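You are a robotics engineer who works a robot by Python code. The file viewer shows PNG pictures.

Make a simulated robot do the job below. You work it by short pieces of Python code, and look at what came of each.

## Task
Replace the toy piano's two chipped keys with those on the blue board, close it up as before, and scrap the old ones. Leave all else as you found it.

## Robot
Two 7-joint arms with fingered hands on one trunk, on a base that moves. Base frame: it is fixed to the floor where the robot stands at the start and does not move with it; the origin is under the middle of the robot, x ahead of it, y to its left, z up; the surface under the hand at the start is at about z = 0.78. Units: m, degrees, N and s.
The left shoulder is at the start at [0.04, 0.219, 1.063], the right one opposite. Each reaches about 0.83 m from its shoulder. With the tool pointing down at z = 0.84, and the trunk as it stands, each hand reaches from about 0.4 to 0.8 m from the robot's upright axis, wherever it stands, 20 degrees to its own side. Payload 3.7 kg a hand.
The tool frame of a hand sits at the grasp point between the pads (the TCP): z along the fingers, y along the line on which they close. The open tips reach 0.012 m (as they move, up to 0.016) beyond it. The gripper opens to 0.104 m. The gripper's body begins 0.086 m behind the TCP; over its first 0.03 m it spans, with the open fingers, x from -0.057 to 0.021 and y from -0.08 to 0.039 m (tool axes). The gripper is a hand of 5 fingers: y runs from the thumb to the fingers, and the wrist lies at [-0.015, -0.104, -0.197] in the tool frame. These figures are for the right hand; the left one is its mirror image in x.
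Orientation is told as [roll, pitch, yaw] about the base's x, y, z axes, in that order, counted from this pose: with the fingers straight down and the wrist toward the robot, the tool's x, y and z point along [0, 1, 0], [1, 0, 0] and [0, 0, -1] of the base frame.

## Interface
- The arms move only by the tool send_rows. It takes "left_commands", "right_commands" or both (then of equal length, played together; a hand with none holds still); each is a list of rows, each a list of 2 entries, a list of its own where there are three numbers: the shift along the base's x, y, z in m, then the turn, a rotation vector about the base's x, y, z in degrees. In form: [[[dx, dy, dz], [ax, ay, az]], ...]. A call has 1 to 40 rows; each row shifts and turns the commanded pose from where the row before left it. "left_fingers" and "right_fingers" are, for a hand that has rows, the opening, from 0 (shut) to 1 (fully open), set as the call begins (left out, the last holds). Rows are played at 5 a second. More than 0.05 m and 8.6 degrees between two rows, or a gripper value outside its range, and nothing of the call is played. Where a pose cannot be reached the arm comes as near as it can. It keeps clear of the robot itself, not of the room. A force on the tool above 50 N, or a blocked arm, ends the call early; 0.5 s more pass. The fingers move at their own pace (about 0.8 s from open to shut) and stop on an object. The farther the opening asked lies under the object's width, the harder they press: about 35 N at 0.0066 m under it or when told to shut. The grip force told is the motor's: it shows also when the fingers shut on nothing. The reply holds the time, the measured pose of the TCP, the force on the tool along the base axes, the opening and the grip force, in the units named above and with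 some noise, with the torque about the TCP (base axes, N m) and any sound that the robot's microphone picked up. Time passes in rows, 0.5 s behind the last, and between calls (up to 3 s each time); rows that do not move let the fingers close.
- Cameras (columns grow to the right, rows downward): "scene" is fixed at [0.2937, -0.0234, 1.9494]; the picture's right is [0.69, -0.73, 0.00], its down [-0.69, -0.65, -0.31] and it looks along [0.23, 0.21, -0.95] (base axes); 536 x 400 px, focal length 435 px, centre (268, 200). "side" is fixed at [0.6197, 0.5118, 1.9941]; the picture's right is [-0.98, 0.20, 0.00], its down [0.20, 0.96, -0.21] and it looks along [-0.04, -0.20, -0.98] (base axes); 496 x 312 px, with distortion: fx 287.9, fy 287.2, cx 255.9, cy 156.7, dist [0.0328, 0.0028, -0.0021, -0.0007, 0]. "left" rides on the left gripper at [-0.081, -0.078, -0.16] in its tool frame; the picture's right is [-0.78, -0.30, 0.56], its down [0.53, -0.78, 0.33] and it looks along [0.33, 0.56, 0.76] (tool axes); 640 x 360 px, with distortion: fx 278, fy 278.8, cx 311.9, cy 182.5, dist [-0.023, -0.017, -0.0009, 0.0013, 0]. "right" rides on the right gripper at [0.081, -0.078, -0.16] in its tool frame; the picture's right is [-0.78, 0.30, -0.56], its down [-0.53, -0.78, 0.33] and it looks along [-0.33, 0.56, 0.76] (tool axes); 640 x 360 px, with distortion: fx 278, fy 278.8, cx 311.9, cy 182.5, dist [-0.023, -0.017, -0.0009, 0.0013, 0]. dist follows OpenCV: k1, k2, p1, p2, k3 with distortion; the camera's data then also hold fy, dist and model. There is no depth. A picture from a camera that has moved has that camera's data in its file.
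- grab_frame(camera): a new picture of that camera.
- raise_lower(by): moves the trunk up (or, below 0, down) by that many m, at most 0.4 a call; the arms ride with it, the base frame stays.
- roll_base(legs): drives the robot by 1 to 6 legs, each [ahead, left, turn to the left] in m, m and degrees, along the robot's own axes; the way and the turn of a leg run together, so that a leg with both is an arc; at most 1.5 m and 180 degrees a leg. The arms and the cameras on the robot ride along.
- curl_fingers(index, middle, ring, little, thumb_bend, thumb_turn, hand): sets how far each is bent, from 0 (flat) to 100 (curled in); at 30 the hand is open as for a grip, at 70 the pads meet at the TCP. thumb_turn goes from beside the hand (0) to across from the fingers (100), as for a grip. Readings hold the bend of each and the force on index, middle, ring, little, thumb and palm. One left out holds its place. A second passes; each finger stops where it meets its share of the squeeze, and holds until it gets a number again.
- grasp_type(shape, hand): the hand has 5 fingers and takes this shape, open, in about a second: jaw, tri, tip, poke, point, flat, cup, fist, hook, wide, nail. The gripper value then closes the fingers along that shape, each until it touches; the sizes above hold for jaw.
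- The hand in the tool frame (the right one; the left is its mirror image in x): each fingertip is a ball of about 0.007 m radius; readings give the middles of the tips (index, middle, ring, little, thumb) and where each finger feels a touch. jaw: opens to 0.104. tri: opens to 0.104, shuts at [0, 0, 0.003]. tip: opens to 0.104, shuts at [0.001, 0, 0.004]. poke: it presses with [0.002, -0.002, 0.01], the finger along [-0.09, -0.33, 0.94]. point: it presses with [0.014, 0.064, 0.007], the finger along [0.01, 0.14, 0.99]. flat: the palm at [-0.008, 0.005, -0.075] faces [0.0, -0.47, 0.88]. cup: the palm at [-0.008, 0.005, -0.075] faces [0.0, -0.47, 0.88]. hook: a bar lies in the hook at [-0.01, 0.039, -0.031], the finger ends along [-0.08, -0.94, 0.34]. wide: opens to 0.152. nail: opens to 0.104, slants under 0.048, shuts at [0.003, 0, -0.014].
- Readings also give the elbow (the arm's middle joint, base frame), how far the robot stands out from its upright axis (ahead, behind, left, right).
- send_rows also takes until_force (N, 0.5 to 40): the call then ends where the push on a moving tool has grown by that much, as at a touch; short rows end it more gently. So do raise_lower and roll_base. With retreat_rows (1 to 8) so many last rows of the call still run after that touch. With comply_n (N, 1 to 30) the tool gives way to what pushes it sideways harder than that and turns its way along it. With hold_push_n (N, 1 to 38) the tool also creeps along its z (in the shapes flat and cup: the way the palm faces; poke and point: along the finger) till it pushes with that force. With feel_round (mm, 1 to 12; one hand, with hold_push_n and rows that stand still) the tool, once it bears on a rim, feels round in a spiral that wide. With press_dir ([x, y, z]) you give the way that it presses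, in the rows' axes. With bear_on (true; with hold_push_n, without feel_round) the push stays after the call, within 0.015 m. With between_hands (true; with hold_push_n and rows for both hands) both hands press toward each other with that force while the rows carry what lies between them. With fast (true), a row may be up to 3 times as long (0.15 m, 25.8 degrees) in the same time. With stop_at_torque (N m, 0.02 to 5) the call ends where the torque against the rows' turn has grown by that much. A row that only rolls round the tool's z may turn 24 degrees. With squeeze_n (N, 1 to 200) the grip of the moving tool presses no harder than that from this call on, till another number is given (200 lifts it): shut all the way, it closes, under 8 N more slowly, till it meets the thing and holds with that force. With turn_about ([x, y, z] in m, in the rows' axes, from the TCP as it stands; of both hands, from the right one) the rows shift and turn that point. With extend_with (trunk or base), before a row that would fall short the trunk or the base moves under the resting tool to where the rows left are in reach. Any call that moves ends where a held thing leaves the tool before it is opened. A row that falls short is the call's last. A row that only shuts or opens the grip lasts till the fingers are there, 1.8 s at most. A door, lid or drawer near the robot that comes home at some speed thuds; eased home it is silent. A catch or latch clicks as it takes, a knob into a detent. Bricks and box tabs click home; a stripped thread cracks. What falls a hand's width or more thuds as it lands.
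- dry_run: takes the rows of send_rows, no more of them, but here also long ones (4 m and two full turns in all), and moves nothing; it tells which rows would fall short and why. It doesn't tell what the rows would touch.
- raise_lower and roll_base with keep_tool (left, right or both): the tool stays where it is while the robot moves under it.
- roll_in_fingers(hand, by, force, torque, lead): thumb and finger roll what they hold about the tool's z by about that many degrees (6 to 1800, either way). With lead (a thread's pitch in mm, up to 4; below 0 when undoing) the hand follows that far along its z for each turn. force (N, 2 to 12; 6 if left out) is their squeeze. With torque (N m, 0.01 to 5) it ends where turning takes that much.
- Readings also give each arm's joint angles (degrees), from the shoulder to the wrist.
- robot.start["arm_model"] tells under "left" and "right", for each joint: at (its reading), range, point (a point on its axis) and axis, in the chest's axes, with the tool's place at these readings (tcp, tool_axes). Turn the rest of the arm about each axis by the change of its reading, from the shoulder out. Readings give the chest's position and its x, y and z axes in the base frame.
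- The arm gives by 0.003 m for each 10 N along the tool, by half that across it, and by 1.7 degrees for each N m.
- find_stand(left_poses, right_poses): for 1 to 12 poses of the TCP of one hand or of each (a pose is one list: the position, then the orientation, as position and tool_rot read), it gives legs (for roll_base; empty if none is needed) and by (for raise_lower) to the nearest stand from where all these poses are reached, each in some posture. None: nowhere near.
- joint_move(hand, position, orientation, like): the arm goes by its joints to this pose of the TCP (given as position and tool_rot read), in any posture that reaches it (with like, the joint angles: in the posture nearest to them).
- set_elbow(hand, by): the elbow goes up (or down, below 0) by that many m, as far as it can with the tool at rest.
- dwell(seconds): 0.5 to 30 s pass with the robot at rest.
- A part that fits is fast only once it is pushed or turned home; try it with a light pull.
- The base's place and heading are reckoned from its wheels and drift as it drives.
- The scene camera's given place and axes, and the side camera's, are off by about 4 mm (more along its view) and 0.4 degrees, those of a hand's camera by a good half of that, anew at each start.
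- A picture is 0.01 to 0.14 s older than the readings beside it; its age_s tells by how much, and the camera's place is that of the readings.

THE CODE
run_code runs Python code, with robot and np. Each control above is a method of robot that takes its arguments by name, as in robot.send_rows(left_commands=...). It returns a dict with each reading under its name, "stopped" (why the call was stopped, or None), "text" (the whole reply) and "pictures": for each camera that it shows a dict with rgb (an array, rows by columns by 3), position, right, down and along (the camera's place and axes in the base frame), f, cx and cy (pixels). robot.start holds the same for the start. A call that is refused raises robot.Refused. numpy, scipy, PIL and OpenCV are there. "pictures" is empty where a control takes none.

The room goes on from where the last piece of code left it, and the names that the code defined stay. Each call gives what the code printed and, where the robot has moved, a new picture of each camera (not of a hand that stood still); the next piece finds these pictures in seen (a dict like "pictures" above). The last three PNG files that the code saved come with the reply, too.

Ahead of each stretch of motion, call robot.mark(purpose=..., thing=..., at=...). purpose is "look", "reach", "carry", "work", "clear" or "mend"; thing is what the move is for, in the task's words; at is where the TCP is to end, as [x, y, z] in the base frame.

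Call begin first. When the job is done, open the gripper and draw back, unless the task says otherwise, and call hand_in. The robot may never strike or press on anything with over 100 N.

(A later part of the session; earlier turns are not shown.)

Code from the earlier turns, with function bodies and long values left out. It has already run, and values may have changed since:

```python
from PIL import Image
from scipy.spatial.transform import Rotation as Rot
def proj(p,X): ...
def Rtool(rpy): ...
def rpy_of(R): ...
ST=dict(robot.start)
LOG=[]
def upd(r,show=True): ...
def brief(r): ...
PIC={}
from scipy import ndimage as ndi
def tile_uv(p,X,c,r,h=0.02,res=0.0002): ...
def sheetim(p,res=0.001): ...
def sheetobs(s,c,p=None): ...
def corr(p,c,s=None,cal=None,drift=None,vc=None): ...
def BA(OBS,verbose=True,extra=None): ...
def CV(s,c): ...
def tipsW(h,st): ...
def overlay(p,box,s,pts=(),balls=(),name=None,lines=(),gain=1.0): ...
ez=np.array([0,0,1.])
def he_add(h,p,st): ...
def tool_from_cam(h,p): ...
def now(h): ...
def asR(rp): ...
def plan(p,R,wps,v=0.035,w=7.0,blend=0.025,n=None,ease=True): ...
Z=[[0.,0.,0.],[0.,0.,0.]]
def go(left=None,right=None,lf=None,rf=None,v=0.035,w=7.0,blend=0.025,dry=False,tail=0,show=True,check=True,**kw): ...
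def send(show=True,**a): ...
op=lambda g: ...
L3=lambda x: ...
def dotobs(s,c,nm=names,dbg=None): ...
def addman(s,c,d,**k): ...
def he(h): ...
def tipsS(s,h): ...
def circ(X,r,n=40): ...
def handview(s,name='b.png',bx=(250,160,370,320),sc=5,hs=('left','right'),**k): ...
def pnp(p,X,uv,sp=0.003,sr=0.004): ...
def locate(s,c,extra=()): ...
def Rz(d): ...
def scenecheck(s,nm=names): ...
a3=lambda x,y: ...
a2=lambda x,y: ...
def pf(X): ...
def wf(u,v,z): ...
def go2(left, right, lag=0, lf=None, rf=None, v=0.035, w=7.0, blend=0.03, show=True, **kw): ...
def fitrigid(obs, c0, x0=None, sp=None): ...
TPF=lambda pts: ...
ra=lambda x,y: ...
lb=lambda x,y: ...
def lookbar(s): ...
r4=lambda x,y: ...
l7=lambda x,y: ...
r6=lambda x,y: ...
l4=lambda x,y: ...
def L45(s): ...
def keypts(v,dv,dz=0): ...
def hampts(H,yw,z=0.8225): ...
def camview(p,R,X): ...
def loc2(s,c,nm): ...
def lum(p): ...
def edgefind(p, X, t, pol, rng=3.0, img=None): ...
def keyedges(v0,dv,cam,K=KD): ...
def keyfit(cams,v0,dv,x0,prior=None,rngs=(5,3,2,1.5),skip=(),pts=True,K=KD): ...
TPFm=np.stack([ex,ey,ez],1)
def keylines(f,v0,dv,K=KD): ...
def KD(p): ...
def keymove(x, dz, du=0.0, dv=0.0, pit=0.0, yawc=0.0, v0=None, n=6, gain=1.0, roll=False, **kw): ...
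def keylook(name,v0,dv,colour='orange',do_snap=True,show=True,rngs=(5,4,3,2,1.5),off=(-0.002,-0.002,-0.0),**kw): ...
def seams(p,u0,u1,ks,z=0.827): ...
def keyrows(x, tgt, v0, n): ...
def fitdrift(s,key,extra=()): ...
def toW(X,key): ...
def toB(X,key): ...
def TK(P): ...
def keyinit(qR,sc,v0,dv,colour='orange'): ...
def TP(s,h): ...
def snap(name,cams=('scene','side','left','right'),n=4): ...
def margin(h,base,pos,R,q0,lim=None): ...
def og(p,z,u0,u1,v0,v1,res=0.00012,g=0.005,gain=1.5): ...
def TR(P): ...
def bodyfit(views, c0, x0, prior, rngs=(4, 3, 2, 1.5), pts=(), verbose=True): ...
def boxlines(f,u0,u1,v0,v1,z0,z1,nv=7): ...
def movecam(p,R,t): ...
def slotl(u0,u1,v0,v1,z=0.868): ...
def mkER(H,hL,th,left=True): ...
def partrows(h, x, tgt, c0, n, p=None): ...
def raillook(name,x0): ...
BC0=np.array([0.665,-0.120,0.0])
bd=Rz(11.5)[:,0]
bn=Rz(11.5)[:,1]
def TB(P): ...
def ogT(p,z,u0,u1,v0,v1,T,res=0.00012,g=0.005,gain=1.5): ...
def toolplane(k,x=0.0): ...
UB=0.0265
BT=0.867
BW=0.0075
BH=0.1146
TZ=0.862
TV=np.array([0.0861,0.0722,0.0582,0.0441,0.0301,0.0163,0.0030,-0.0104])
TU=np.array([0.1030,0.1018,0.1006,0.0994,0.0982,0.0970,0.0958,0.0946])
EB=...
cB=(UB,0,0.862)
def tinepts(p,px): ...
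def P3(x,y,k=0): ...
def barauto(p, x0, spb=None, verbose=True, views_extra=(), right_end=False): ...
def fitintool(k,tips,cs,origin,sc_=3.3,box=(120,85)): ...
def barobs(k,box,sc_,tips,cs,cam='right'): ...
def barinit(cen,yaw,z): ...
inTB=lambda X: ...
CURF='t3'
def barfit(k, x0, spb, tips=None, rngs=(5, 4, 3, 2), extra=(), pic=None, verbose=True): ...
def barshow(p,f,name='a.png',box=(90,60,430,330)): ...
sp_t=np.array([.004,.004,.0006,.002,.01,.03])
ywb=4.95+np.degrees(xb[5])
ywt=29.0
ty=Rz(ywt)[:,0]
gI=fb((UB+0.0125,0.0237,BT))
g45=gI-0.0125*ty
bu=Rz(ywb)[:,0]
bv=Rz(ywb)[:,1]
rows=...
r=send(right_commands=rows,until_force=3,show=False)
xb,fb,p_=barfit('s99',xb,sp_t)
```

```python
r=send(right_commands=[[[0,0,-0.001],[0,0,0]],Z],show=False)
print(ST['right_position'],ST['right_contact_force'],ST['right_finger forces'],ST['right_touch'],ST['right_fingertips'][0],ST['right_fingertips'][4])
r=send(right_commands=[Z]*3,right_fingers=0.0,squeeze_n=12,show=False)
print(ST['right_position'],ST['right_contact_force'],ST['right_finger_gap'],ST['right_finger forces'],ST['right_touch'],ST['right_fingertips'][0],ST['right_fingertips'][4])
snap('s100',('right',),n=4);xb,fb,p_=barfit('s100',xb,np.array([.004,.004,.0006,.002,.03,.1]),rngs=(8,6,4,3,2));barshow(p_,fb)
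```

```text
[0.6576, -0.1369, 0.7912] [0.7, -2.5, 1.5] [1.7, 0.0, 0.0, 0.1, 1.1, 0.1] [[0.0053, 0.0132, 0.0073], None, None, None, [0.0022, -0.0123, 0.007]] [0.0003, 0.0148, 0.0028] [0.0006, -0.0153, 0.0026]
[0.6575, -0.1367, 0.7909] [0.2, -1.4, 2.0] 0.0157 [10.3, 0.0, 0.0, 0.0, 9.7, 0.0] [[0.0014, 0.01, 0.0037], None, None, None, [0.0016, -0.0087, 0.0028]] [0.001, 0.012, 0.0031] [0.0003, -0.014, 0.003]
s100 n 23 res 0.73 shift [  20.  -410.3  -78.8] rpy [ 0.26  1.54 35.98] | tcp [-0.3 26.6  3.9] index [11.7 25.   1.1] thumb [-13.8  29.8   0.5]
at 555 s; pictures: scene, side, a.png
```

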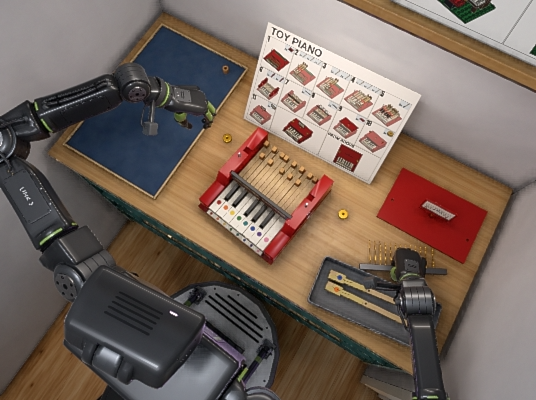

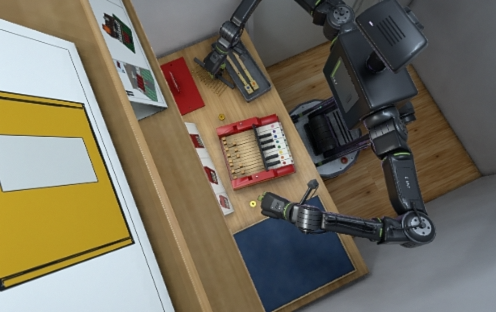

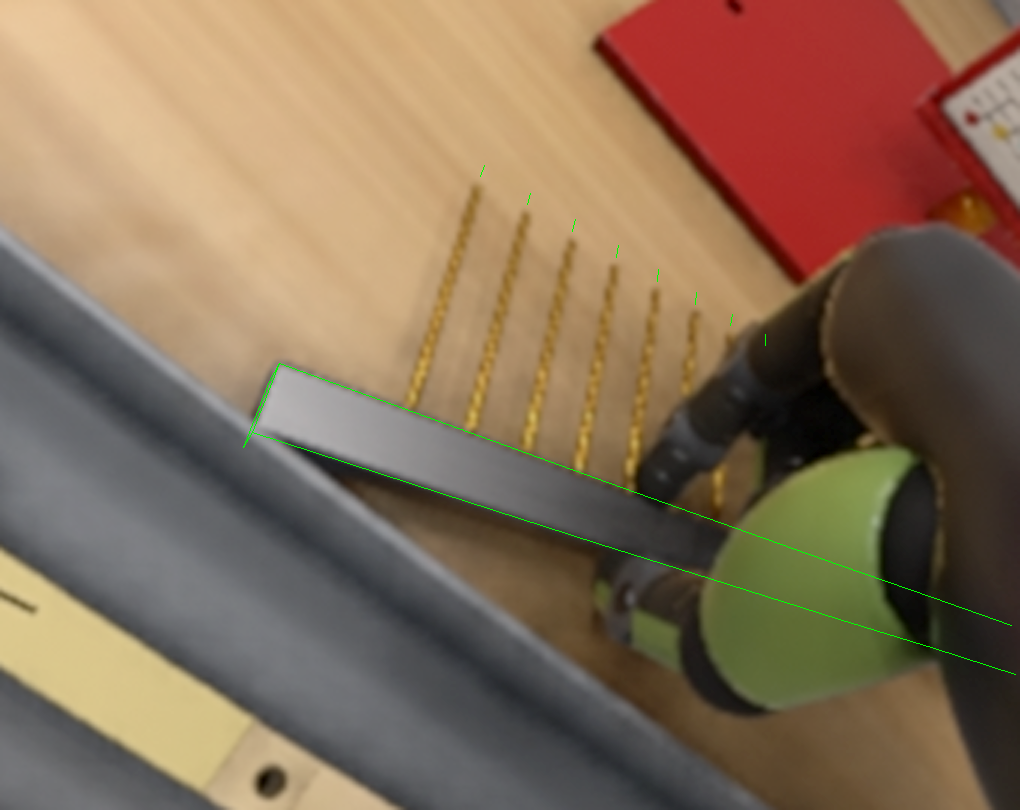

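```python
NUT=BC0+0.0465*bd+0.170*bn
P0=inTB(fb((UB,0.027,BT)))[:2];R0=inTB(fb((UB,-BH,BT)))[:2];Lt=np.linalg.norm(P0-R0)
def tract(P1,n=200):
    R=R0.copy();out=[]
    for s in np.linspace(0,1,n):
        P=P0+s*(P1-P0);d=(P-R)/np.linalg.norm(P-R);R=P-Lt*d;out.append((P,d))
    return out
P1=np.array([0.046,0.085])
for i in range(8):
    d=tract(P1)[-1][1];P1=np.array([0.0465,0.170])-0.0826*d
TRJ=tract(P1);print(P0,P1,np.degrees(np.arctan2(-d[0],d[1])))
pR,RR=now('right');W=[]
for s,h in((0.15,0.004),(0.4,0.009),(0.75,0.0135)):
    P,d=TRJ[int(s*199)];th=np.degrees(np.arctan2(-d[0],d[1]))+11.5
    yt=29+(th-41)*(29-8.5)/(41-8.5)
    W.append((pR+(P-P0)[0]*bd+(P-P0)[1]*bn+[0,0,h],Rz(yt)@Rtool([np.degrees(h/Lt)*0.85,-3*min(1,s/0.4),0])));print(round(th,1),round(yt,1),rpy_of(W[-1][1]))
robot.mark(purpose='mend',thing='tine bar: its left end onto the nut, to grip it deeper',at=[float(x) for x in BC0+P1[0]*bd+P1[1]*bn+[0,0,0.80]])
r=go(right=W,v=0.01,w=2.5,blend=0.01,squeeze_n=12)
print(ST['right_fingertips'][0],ST['right_fingertips'][4])
snap('s101',('right','scene'),n=4)
Image.fromarray(ogT(CV('s101','scene'),0.80,-0.1,0.2,-0.2,0.26,TB,0.0005,0.04,1.2)).save('b.png')
```

```text
[-0.0117 -0.0159] [0.0445 0.0874] -1.3665452255053827
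Traceback (most recent call last):
  File "code154", line 17, in <module>
    W.append((pR+(P-P0)[0]*bd+(P-P0)[1]*bn+[0,0,h],Rz(yt)@Rtool([np.degrees(h/Lt)*0.85,-3*min(1,s/0.4),0])));print(round(th,1),round(yt,1),rpy_of(W[-1][1]))
                                                          ~~~~~^^^^^^^^^^^^^^^^^^^^^^^^^^^^^^^^^^^^^^^^^^^
  File "code7", line 4, in Rtool
    def Rtool(rpy): return Rot.from_euler('xyz',rpy,degrees=True).as_matrix()@R0
                           ~~~~~~~~~~~~~~~~~~~~~~~~~~~~~~~~~~~~~~~~~~~~~~~~~~^~~
ValueError: matmul: Input operand 1 has a mismatch in its core dimension 0, with gufunc signature (n?,k),(k,m?)->(n?,m?) (size 2 is different from 3)
at 555 s; pictures: none, as the robot has not moved
```

```python
RE0=R0.copy();R0=np.array([[0,1,0],[1,0,0],[0,0,-1.]])
assert np.allclose(rpy_of(now('right')[1]),ST['right_tool_rot'],atol=0.6),rpy_of(now('right')[1])
import types
used=set()
for k_,v_ in list(globals().items()):
    if isinstance(v_,types.FunctionType) and v_.__code__.co_filename.startswith('code'):
        st_=[v_.__code__]
        while st_:
            c_=st_.pop();used|=set(c_.co_names);st_+=[z_ for z_ in c_.co_consts if isinstance(z_,types.CodeType)]
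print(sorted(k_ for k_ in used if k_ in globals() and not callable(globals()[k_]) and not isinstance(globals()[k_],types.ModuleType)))
pR,RR=now('right');WP_=[]
for s,h in((0.15,0.004),(0.4,0.009),(0.75,0.0135)):
    P,d=TRJ[int(s*199)];th=np.degrees(np.arctan2(-d[0],d[1]))+11.5
    yt=29+(th-41)*(29-9.5)/(41-10)
    WP_.append((pR+(P-P0)[0]*bd+(P-P0)[1]*bn+[0,0,h],Rz(yt)@Rtool([np.degrees(h/Lt)*0.85,-3*min(1,s/0.4),0])));print(round(th,1),round(yt,1),rpy_of(WP_[-1][1]))
robot.mark(purpose='mend',thing='tine bar: its left end onto the nut, to grip it deeper',at=[float(x) for x in BC0+P1[0]*bd+P1[1]*bn+[0,0,0.80]])
r=go(right=WP_,v=0.01,w=2.5,blend=0.01,squeeze_n=12)
print(ST['right_fingertips'][0],ST['right_fingertips'][4])
snap('s101',('right','scene'),n=4)
Image.fromarray(ogT(CV('s101','scene'),0.80,-0.1,0.2,-0.2,0.26,TB,0.0005,0.04,1.2)).save('b.png')
```

```text
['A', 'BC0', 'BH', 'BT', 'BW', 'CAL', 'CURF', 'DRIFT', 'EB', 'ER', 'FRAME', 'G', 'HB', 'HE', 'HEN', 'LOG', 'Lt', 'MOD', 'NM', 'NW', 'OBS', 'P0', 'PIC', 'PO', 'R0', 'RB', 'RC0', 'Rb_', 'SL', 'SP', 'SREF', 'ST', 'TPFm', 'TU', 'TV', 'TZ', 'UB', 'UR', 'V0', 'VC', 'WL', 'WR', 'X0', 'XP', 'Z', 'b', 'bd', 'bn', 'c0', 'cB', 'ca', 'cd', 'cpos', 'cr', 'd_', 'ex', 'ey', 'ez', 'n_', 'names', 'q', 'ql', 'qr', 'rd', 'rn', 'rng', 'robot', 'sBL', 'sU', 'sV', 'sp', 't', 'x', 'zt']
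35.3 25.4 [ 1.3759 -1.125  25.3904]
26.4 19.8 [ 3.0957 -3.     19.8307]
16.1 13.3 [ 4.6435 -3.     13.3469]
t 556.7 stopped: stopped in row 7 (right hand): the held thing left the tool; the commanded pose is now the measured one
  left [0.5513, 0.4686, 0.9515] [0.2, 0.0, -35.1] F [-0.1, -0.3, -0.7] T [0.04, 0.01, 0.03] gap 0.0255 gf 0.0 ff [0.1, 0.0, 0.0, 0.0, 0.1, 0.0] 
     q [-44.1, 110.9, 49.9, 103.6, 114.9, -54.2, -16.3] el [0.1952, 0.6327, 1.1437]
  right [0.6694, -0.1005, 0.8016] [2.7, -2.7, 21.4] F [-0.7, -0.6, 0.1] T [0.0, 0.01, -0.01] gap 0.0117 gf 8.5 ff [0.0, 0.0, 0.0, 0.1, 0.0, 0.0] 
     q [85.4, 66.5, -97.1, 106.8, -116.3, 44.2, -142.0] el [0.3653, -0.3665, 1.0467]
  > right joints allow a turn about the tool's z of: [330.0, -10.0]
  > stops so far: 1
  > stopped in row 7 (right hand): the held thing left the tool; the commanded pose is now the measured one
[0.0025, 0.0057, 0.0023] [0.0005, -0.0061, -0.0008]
at 557 s; pictures: scene, right, side, b.png
```

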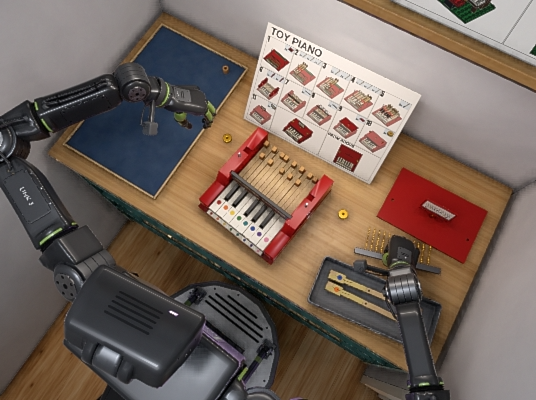

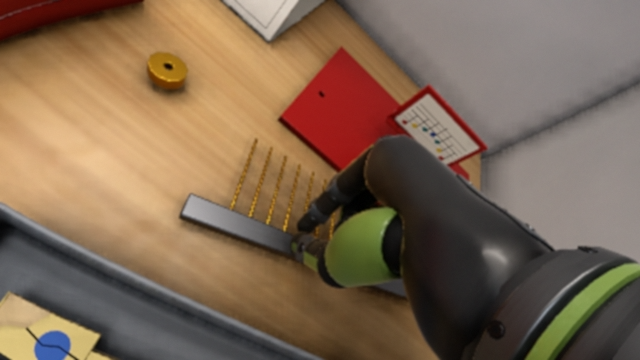

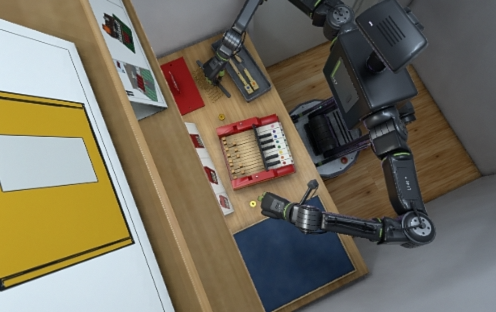

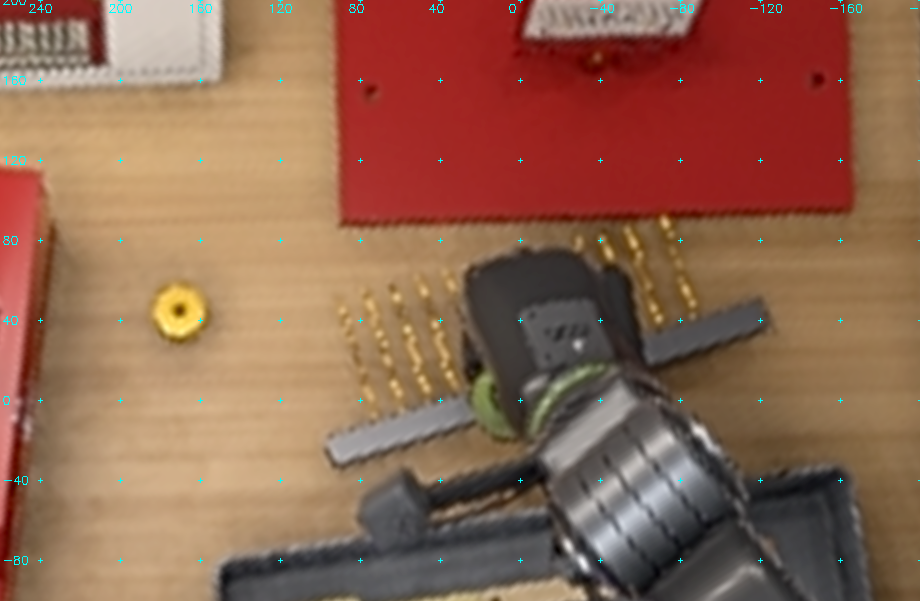

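```python
snap('s102')
from PIL import Image
for c in ['scene','right','left']:
    im=Image.fromarray(np.clip(PIC['s102'][c]['rgb'],0,255).astype(np.uint8))
    im=im.resize((im.width*2,im.height*2),Image.LANCZOS); im.save(f'v_{c}.png')
```

```text
at 557 s; pictures: v_scene.png, v_right.png, v_left.png
```

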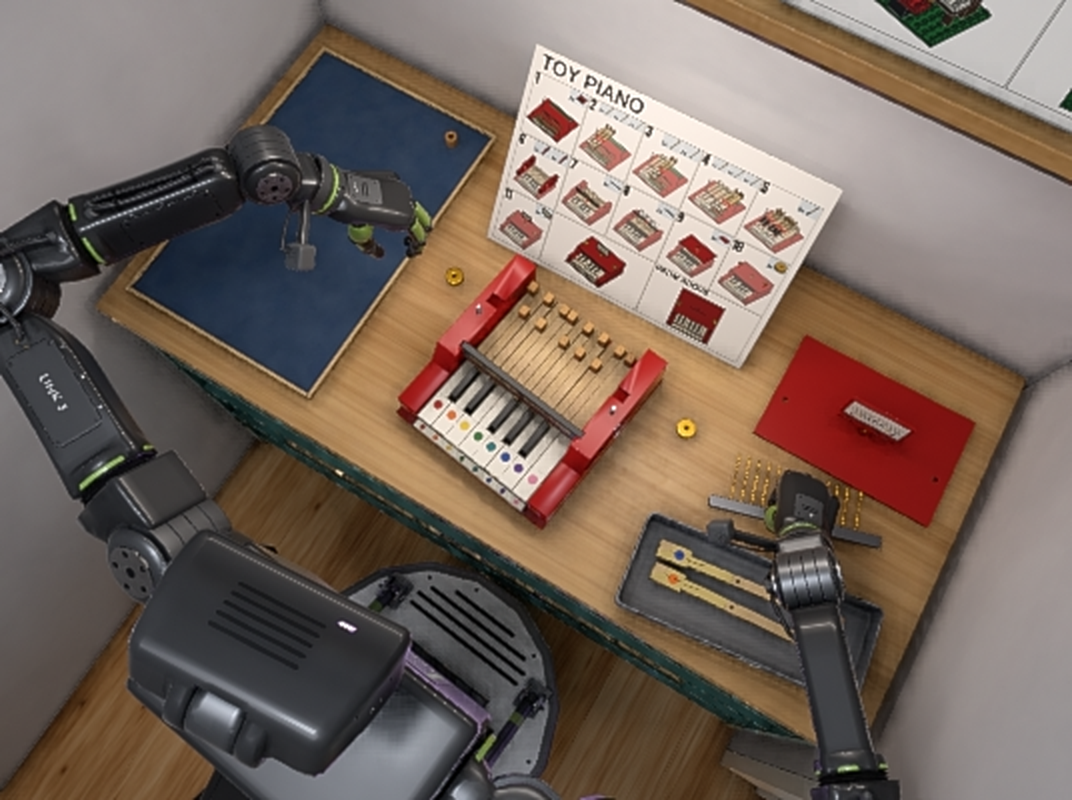

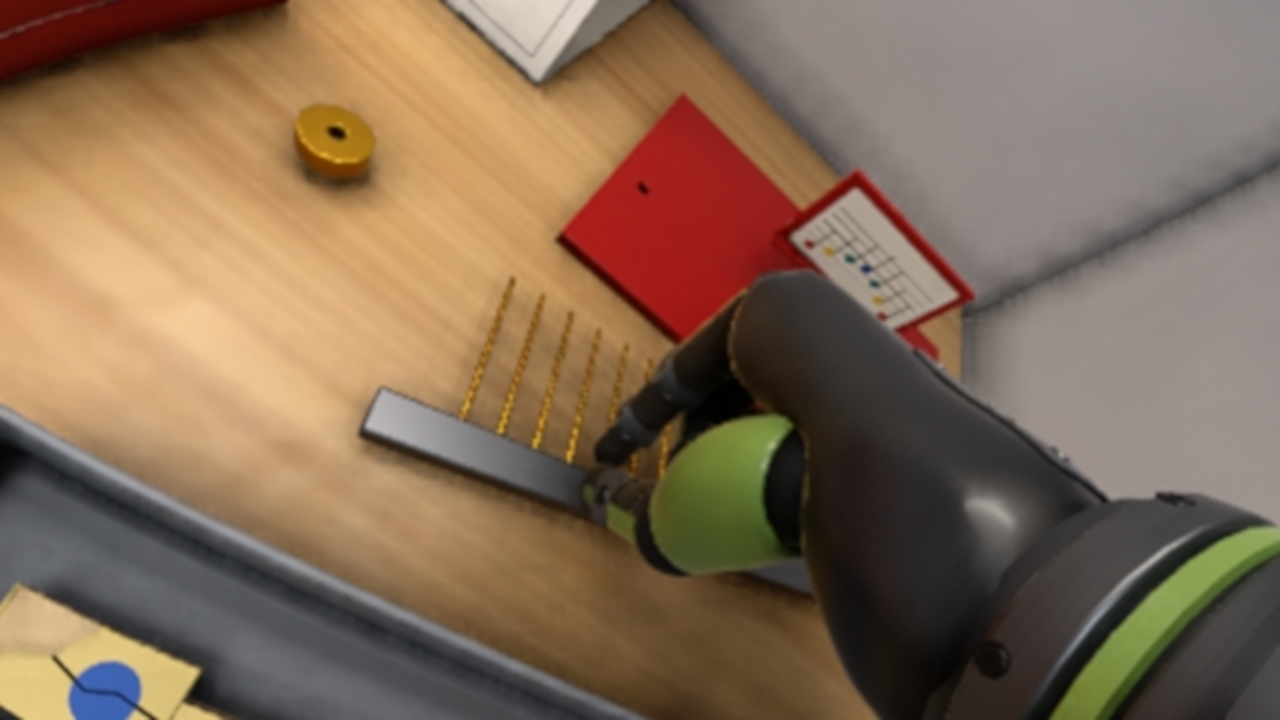

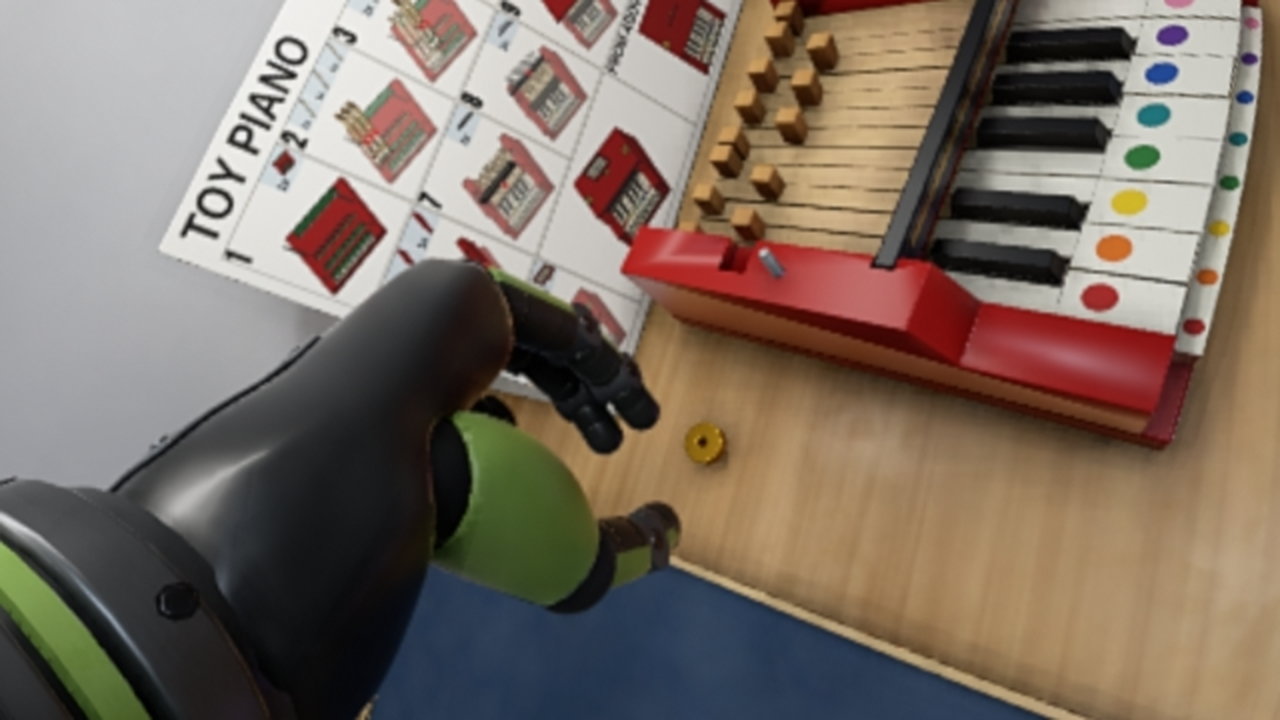

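```python
print(sp_t, cB, TU, TV, TZ, BW, BH)
L_=TB(np.array([[-0.024,0.094,0.785]]))[0];R_=TB(np.array([[0.046,-0.124,0.785]]))[0]
cen=(L_+R_)/2;print(cen,np.degrees(np.arctan2(*(L_-R_)[[1,0]]))-90)
x0=barinit(cen,29.3,0.785)
x,f,p=barfit('s102',x0,sp_t,rngs=(8,6,4,2))
x,f,p=barfit('s102',x,sp_t)
barshow(p,f,box=(150,100,450,330))
print(f((UB,0,BT)),f((UB,BH,BT)),f((UB,-BH,BT)))
for e in LOG[-14:]:
    try: print({k:e[k] for k in ('clock','right_position','right_finger_gap','right_gripper_force','right_contact_force','right_touch') if k in e}, np.array(e['right_fingertips'])[[0,4]].tolist())
    except Exception as ex_: print(type(e),ex_)
```

```text
[0.004  0.004  0.0006 0.002  0.01   0.03  ] (0.0265, 0, 0.862) [0.103  0.1018 0.1006 0.0994 0.0982 0.097  0.0958 0.0946] [ 0.0861  0.0722  0.0582  0.0441  0.0301  0.0163  0.003  -0.0104] 0.862 0.0075 0.1146
[ 0.6788 -0.1325  0.785 ] 29.301872051490903
s102 n 20 res 0.33 shift [  27.7 -386.4  -77.6] rpy [-0.02  0.13 25.33] | tcp [ 6.2 33.4 11.1] index [12.3 35.1  9.3] thumb [ 0.2 34.8 11.7]
s102 n 20 res 0.29 shift [  27.8 -386.4  -78. ] rpy [-0.06  0.13 25.27] | tcp [ 6.1 33.5 11.5] index [12.2 35.2  9.7] thumb [ 0.1 34.9 12.1]
[ 0.68   -0.1338  0.789 ] [ 0.6223 -0.0348  0.7889] [ 0.7377 -0.2328  0.7891]
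<class 'str'> string indices must be integers, not 'str'
<class 'str'> string indices must be integers, not 'str'
<class 'str'> string indices must be integers, not 'str'
<class 'str'> string indices must be integers, not 'str'
<class 'str'> string indices must be integers, not 'str'
<class 'str'> string indices must be integers, not 'str'
<class 'str'> string indices must be integers, not 'str'
<class 'str'> string indices must be integers, not 'str'
<class 'str'> string indices must be integers, not 'str'
<class 'str'> string indices must be integers, not 'str'
<class 'str'> string indices must be integers, not 'str'
<class 'str'> string indices must be integers, not 'str'
<class 'str'> string indices must be integers, not 'str'
<class 'str'> string indices must be integers, not 'str'
at 557 s; pictures: a.png
```

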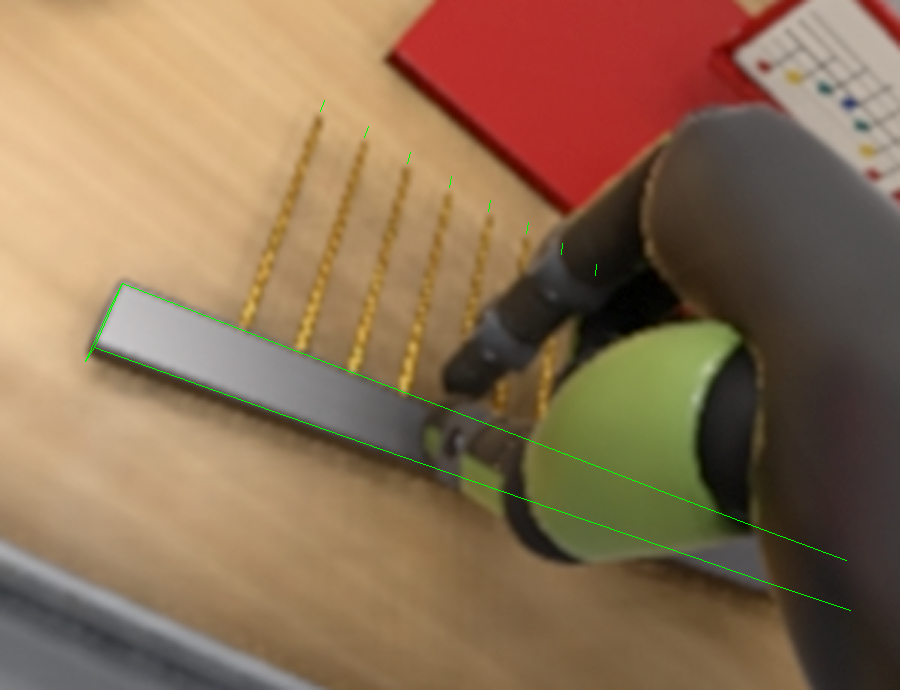

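```python
BT3=dict(x=x.copy(),f=f)
Gw=f((UB,-0.0037,BT));Gb=toB(Gw,CURF);print(Gw,Gb)
for yw in (30.2,29,28):
    for z_ in (0.838,0.78):
        print(yw,z_,end=' ');go(right=[([Gb[0],Gb[1],z_],[0,0,yw])],dry=True)
```

```text
[ 0.6819 -0.137   0.789 ] [ 0.6826 -0.1364  0.789 ]
30.2 0.838 4 every row is in reach
right fingertips at the last pose, as now bent (base frame): [[0.691, -0.131, 0.834], [0.685, -0.145, 0.888], [0.69, -0.161, 0.896], [0.695, -0.171, 0.902], [0.678, -0.139, 0.836]]
30.2 0.78 4 every row is in reach
right fingertips at the last pose, as now bent (base frame): [[0.691, -0.131, 0.776], [0.685, -0.145, 0.83], [0.69, -0.161, 0.838], [0.695, -0.171, 0.844], [0.678, -0.139, 0.778]]
29 0.838 4 every row is in reach
right fingertips at the last pose, as now bent (base frame): [[0.691, -0.131, 0.834], [0.684, -0.145, 0.888], [0.689, -0.161, 0.896], [0.694, -0.171, 0.902], [0.678, -0.139, 0.836]]
29 0.78 4 every row is in reach
right fingertips at the last pose, as now bent (base frame): [[0.691, -0.131, 0.776], [0.684, -0.145, 0.83], [0.689, -0.161, 0.838], [0.694, -0.171, 0.844], [0.678, -0.139, 0.778]]
28 0.838 4 every row is in reach
right fingertips at the last pose, as now bent (base frame): [[0.691, -0.131, 0.834], [0.684, -0.145, 0.888], [0.689, -0.161, 0.896], [0.693, -0.171, 0.902], [0.678, -0.139, 0.836]]
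28 0.78 4 every row is in reach
right fingertips at the last pose, as now bent (base frame): [[0.691, -0.131, 0.776], [0.684, -0.145, 0.83], [0.689, -0.161, 0.838], [0.693, -0.171, 0.844], [0.678, -0.139, 0.778]]
at 557 s; pictures: scene, side
```

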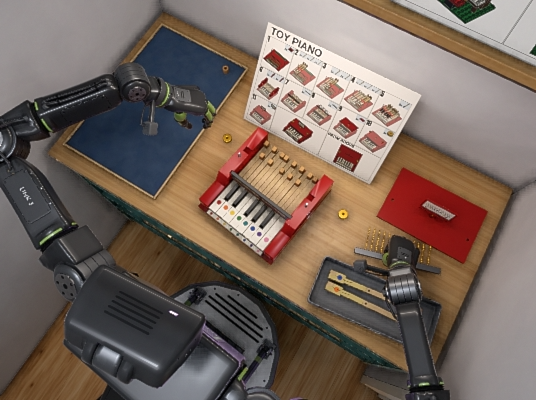

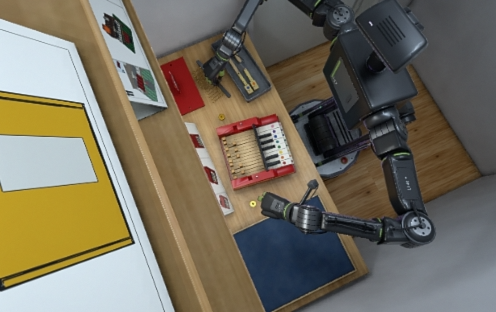

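```python
robot.mark(purpose='mend',thing='tine bar',at=[float(Gb[0]),float(Gb[1]),0.785])
r=go(right=[([0.672,-0.112,0.826],[1,-1,25]),([Gb[0],Gb[1],0.842],[0,0,30])],v=0.02,w=4,show=False)
r=upd(robot.grasp_type(shape='nail',hand='right'),True)
print(ST['right_fingertips'])
r=go(right=[([Gb[0],Gb[1],0.812],[0,0,30])],rf=op(0.024),v=0.006,tail=1)
print(ST['right_fingertips'],ST['right_finger_gap'])
snap('s103')
x,f,p=barfit('s103',BT3['x'],sp_t)
barshow(p,f,box=(150,100,450,330))
```

```text
t 559.6 stopped: None
  left [0.5517, 0.4689, 0.9512] [0.2, 0.0, -35.1] F [-0.2, -0.1, -0.5] T [0.0, 0.02, -0.01] gap 0.0255 gf 0.0 ff [0.1, 0.1, 0.0, 0.0, 0.1, 0.0] 
     q [-44.1, 110.9, 49.9, 103.6, 114.9, -54.2, -16.3] el [0.192, 0.6344, 1.146]
  right [0.6832, -0.1349, 0.8419] [-0.2, 0.0, 30.0] F [-0.4, -0.1, -0.5] T [0.0, -0.01, 0.01] gap 0.0942 gf 0.1 ff [0.0, 0.0, 0.1, 0.0, 0.0, 0.0] 
     q [90.6, 67.6, -94.5, 99.4, -97.6, 49.6, -168.3] el [0.3581, -0.3674, 1.0627]
  > stops so far: 1
[[0.0005, 0.0519, 0.0044], [-0.0087, -0.0041, -0.0483], [-0.0252, -0.0067, -0.0592], [-0.0364, -0.0075, -0.0623], [-0.0005, -0.0571, 0.0021]]
t 562.1 stopped: None
  left [0.5518, 0.469, 0.9511] [0.2, 0.0, -35.1] F [-0.2, 0.2, 0.0] T [-0.01, 0.01, 0.02] gap 0.0255 gf 0.1 ff [0.1, 0.0, 0.0, 0.1, 0.0, 0.0] 
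     q [-44.1, 110.9, 49.9, 103.6, 114.9, -54.2, -16.3] el [0.192, 0.6344, 1.146]
  right [0.6826, -0.133, 0.8124] [-0.2, 0.0, 30.0] F [0.5, 0.7, -0.5] T [0.04, 0.01, -0.03] gap 0.0237 gf 0.0 ff [0.1, 0.0, 0.0, 0.0, 0.0, 0.1] 
     q [87.2, 67.2, -95.6, 99.4, -100.6, 45.8, -166.7] el [0.3629, -0.3694, 1.0522]
  > right joints allow a turn about the tool's z of: [350.0, 0.0]
  > stops so far: 1
[[0.0031, 0.0181, -0.0146], [-0.0088, -0.0036, -0.0464], [-0.0255, -0.0068, -0.0543], [-0.0365, -0.0078, -0.0604], [0.0026, -0.0192, -0.0146]] 0.0237
s103 n 23 res 0.30 shift [  29.4 -386.2  -78.1] rpy [-0.04  0.3  24.55] | tcp [-0.3 -1.7 24.4] index [17.7  1.6 39.1] thumb [-19.6   0.8  38.9]
at 562 s; pictures: scene, right, side, a.png
```

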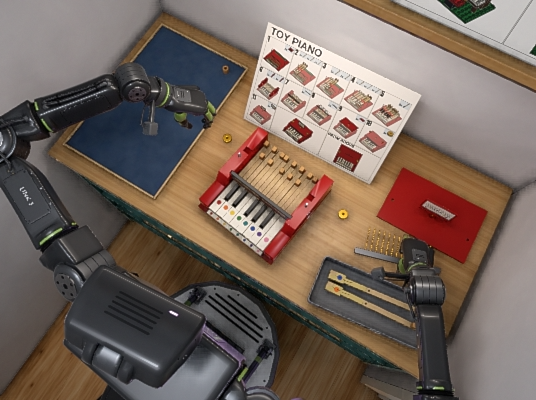

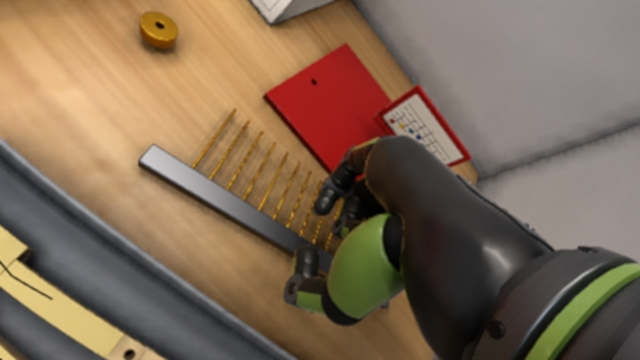

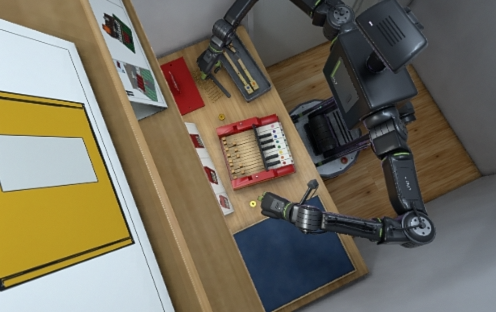

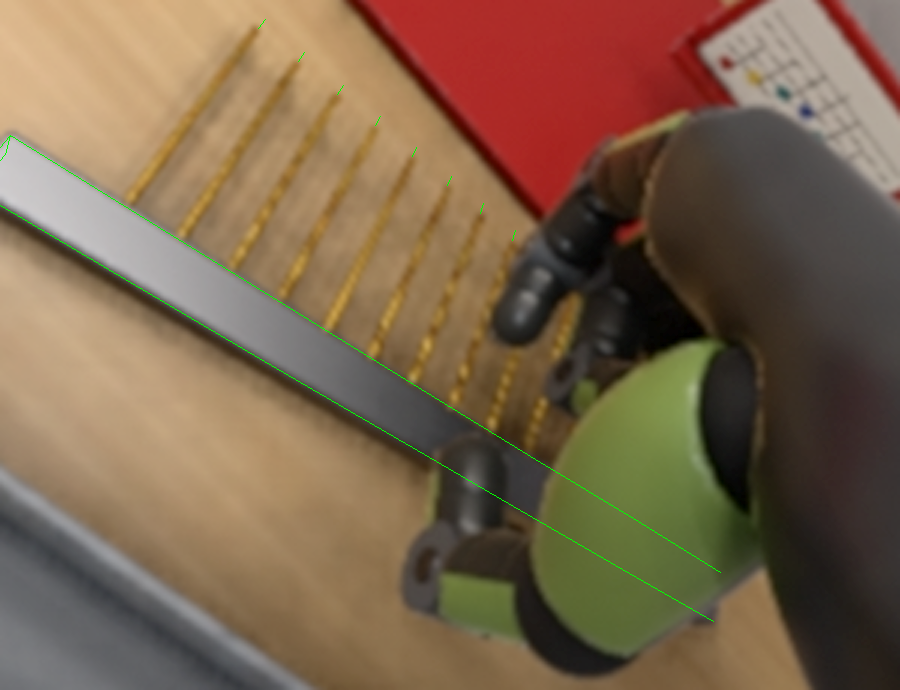

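```python
BT3=dict(x=x.copy(),f=f)
eu=f((UB+1,0,BT))-f((UB,0,BT));ev=f((UB,1,BT))-f((UB,0,BT));eu[2]=0;ev[2]=0
d=eu*0.001+ev*(-0.0053)
dz=-0.027
rows=[[L3(d*a+ez*dz*b),[0,0,-0.5*a]] for a,b in ((0.3,0.15),(0.4,0.3),(0.3,0.3),(0,0.2),(0,0.05))]
r=send(right_commands=rows,right_fingers=op(0.025))
snap('s104')
x,f,p=barfit('s104',BT3['x'],sp_t)
barshow(p,f,box=(150,100,450,330));print(ST['right_fingertips'])
```

```text
t 563.4 stopped: None
  left [0.5517, 0.469, 0.9512] [0.2, 0.0, -35.1] F [-0.8, 0.1, 0.2] T [-0.01, -0.01, 0.03] gap 0.0255 gf 0.0 ff [0.1, 0.0, 0.0, 0.1, 0.0, 0.0] 
     q [-44.1, 110.9, 49.9, 103.6, 114.9, -54.2, -16.3] el [0.192, 0.6344, 1.146]
  right [0.6851, -0.1378, 0.7857] [-0.1, 0.1, 29.4] F [0.3, 0.3, -0.5] T [0.03, -0.02, 0.02] gap 0.0241 gf 0.0 ff [0.0, 0.0, 0.1, 0.1, 0.0, 0.1] 
     q [84.0, 66.6, -96.4, 97.7, -102.5, 42.3, -166.4] el [0.3657, -0.3647, 1.044]
  > right joints allow a turn about the tool's z of: [350.0, 0.0]
  > stops so far: 1
s104 n 23 res 0.28 shift [  28.7 -386.2  -78.3] rpy [-0.04  0.41 24.69] | tcp [-0.5 -6.  -3.1] index [17.5 -3.  11.6] thumb [-19.8  -3.4  11.4]
[[0.0031, 0.0181, -0.0146], [-0.0088, -0.0036, -0.0464], [-0.0255, -0.0068, -0.0543], [-0.0365, -0.0078, -0.0604], [0.0026, -0.0192, -0.0146]]
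at 563 s; pictures: scene, right, side, a.png
```

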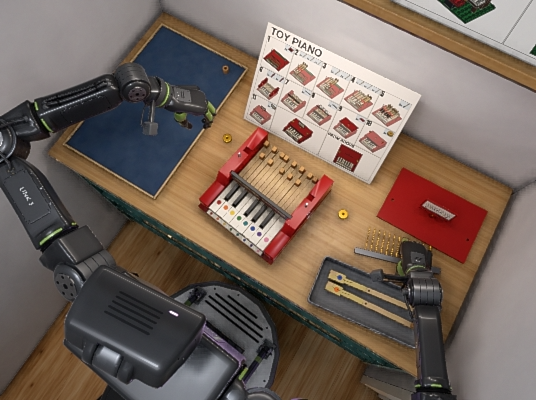

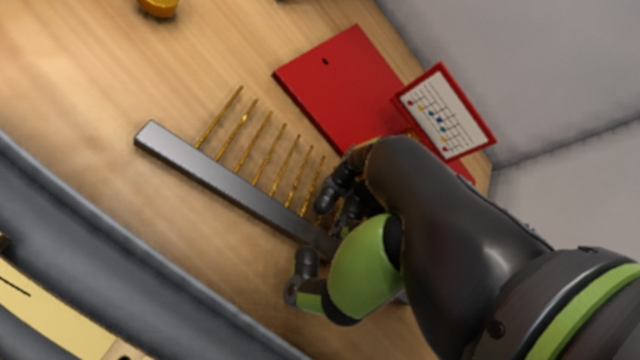

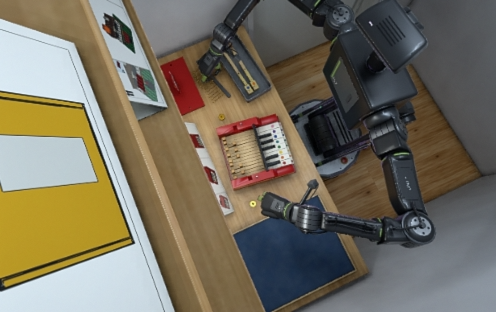

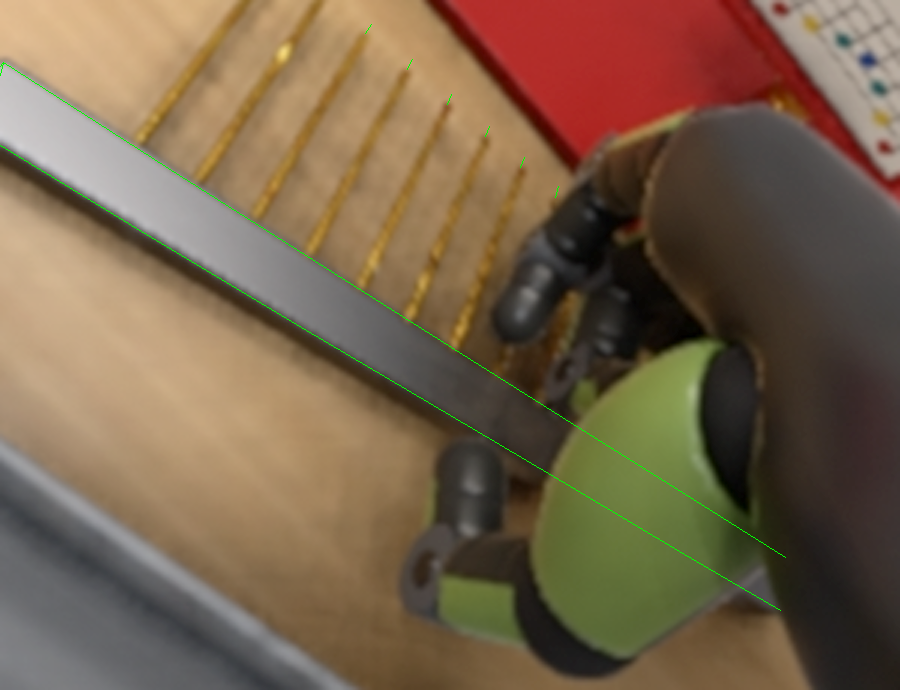

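```python
BT3=dict(x=x.copy(),f=f)
d=eu*0.001+ev*(-0.0007)
rows=[[L3(d+ez*-0.004),[0,0,0]],[[0,0,-0.004],[0,0,0]]]+[[[0,0,-0.002],[0,0,0]]]*6
r=send(right_commands=rows,until_force=3)
print(ST['right_fingertips'],r.get('right_touch'))
snap('s105')
x,f,p=barfit('s105',BT3['x'],sp_t)
barshow(p,f,box=(200,120,420,330))
```

```text
t 565.0 stopped: stopped in row 6 (right hand): the force on the tool changed by as much as was asked; the commanded pose now lies on the row's line, as far along as the tool got
  left [0.5515, 0.4693, 0.9512] [0.2, 0.0, -35.1] F [0.1, 0.7, 0.3] T [0.01, -0.02, 0.01] gap 0.0255 gf 0.1 ff [0.0, 0.0, 0.0, 0.1, 0.0, 0.0] 
     q [-44.1, 111.0, 49.9, 103.5, 114.9, -54.2, -16.4] el [0.192, 0.6344, 1.146]
  right [0.6854, -0.1367, 0.7747] [-0.1, 0.0, 29.6] F [-1.1, 0.9, 2.6] T [0.01, -0.07, 0.06] gap 0.0239 gf 0.0 ff [3.7, 0.1, 0.1, 0.0, 0.0, 0.0] 
     q [82.7, 65.8, -96.6, 96.6, -103.1, 40.7, -166.4] el [0.3673, -0.3611, 1.0403]
  > right_touch: [[-0.0009, 0.0189, -0.0102], -, -, -, -]
  > right joints allow a turn about the tool's z of: [210.0, 0.0]
  > stops so far: 1
  > stopped in row 6 (right hand): the force on the tool changed by as much as was asked; the commanded pose now lies on the row's line, as far along as the tool got
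[[0.0024, 0.0198, -0.0143], [-0.0088, -0.0036, -0.0464], [-0.0255, -0.0068, -0.0543], [-0.0365, -0.0078, -0.0604], [0.0026, -0.0192, -0.0146]] [[-0.0009, 0.0189, -0.0102], None, None, None, None]
s105 n 23 res 0.31 shift [  28.8 -386.4  -79.2] rpy [ 0.01  0.83 24.87] | tcp [  1.5  -6.  -13.6] index [21.1 -3.7  0.9] thumb [-17.9  -3.3   0.7]
at 565 s; pictures: scene, right, side, a.png
```

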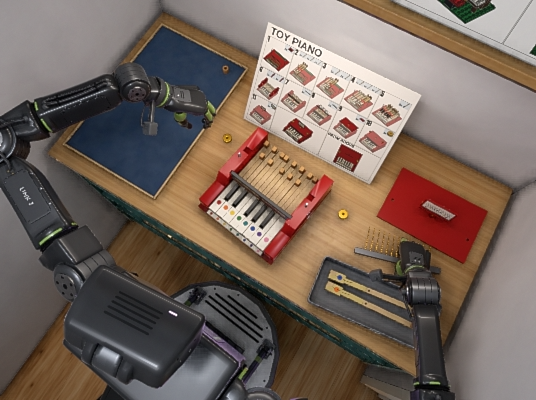

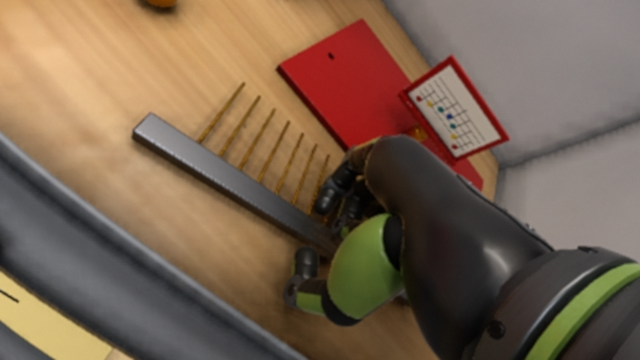

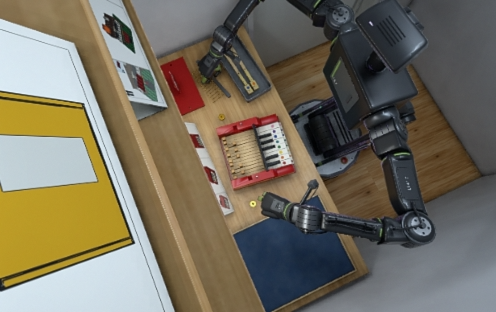

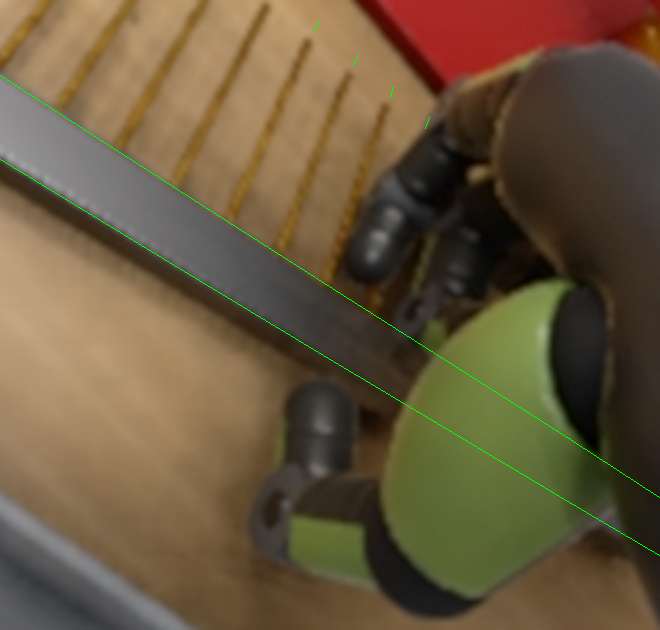

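```python
def tipshow(k,f,name='a.png',box=(260,150,380,300),sc=7,h='right',rad=0.007):
    p=CV(k,h);pT,RT=TP(k,h);st=PIC[k]['st'];L=[]
    for i in (0,4):
        c=pT+RT@np.array(st[h+'_fingertips'][i]);a=c-p['position'];a/=np.linalg.norm(a);b=np.cross(a,ez);b/=np.linalg.norm(b);c2=np.cross(a,b)
        L.append([c+rad*(np.cos(t)*b+np.sin(t)*c2) for t in np.linspace(0,2*np.pi,25)])
    if f is not None:
        L+=boxlines(f,UB-BW,UB+BW,-BH,BH,BT-0.01,BT)[1::2]+[[f((UB+BW,TV[i],TZ)),f((UB+BW+0.004,TV[i],TZ))] for i in range(8)]+[[f((TU[i]-0.004,TV[i],TZ)),f((TU[i],TV[i],TZ))] for i in range(8)]
    overlay(p,box,sc,lines=L,gain=1.8,name=name)
sp_r=np.array([0.004,0.004,0.001,0.002,0.06,0.03])
x,f,p=barfit('s105',BT3['x'],sp_r)
x,f,p=barfit('s105',x,sp_r)
tipshow('s105',f,box=(250,130,390,300),sc=6)
x4,f4,p4=barfit('s104',BT3['x'],sp_t)
tipshow('s104',f4,'b.png',box=(250,130,390,300),sc=6)
```

```text
s105 n 23 res 0.15 shift [  28.7 -386.6  -79.2] rpy [ 0.29  2.04 24.99] | tcp [  1.9  -5.9 -13.6] index [21.2 -3.5  1.4] thumb [-17.8  -3.1   0.3]
s105 n 23 res 0.18 shift [  28.8 -386.4  -79.4] rpy [ 0.21  1.82 24.95] | tcp [  1.7  -6.  -13.4] index [21.  -3.6  1.6] thumb [-17.9  -3.2   0.6]
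s104 n 23 res 0.27 shift [  28.7 -386.2  -78.4] rpy [-0.05  0.49 24.68] | tcp [-0.5 -6.1 -3. ] index [17.5 -3.  11.7] thumb [-19.8  -3.4  11.5]
at 565 s; pictures: a.png, b.png
```

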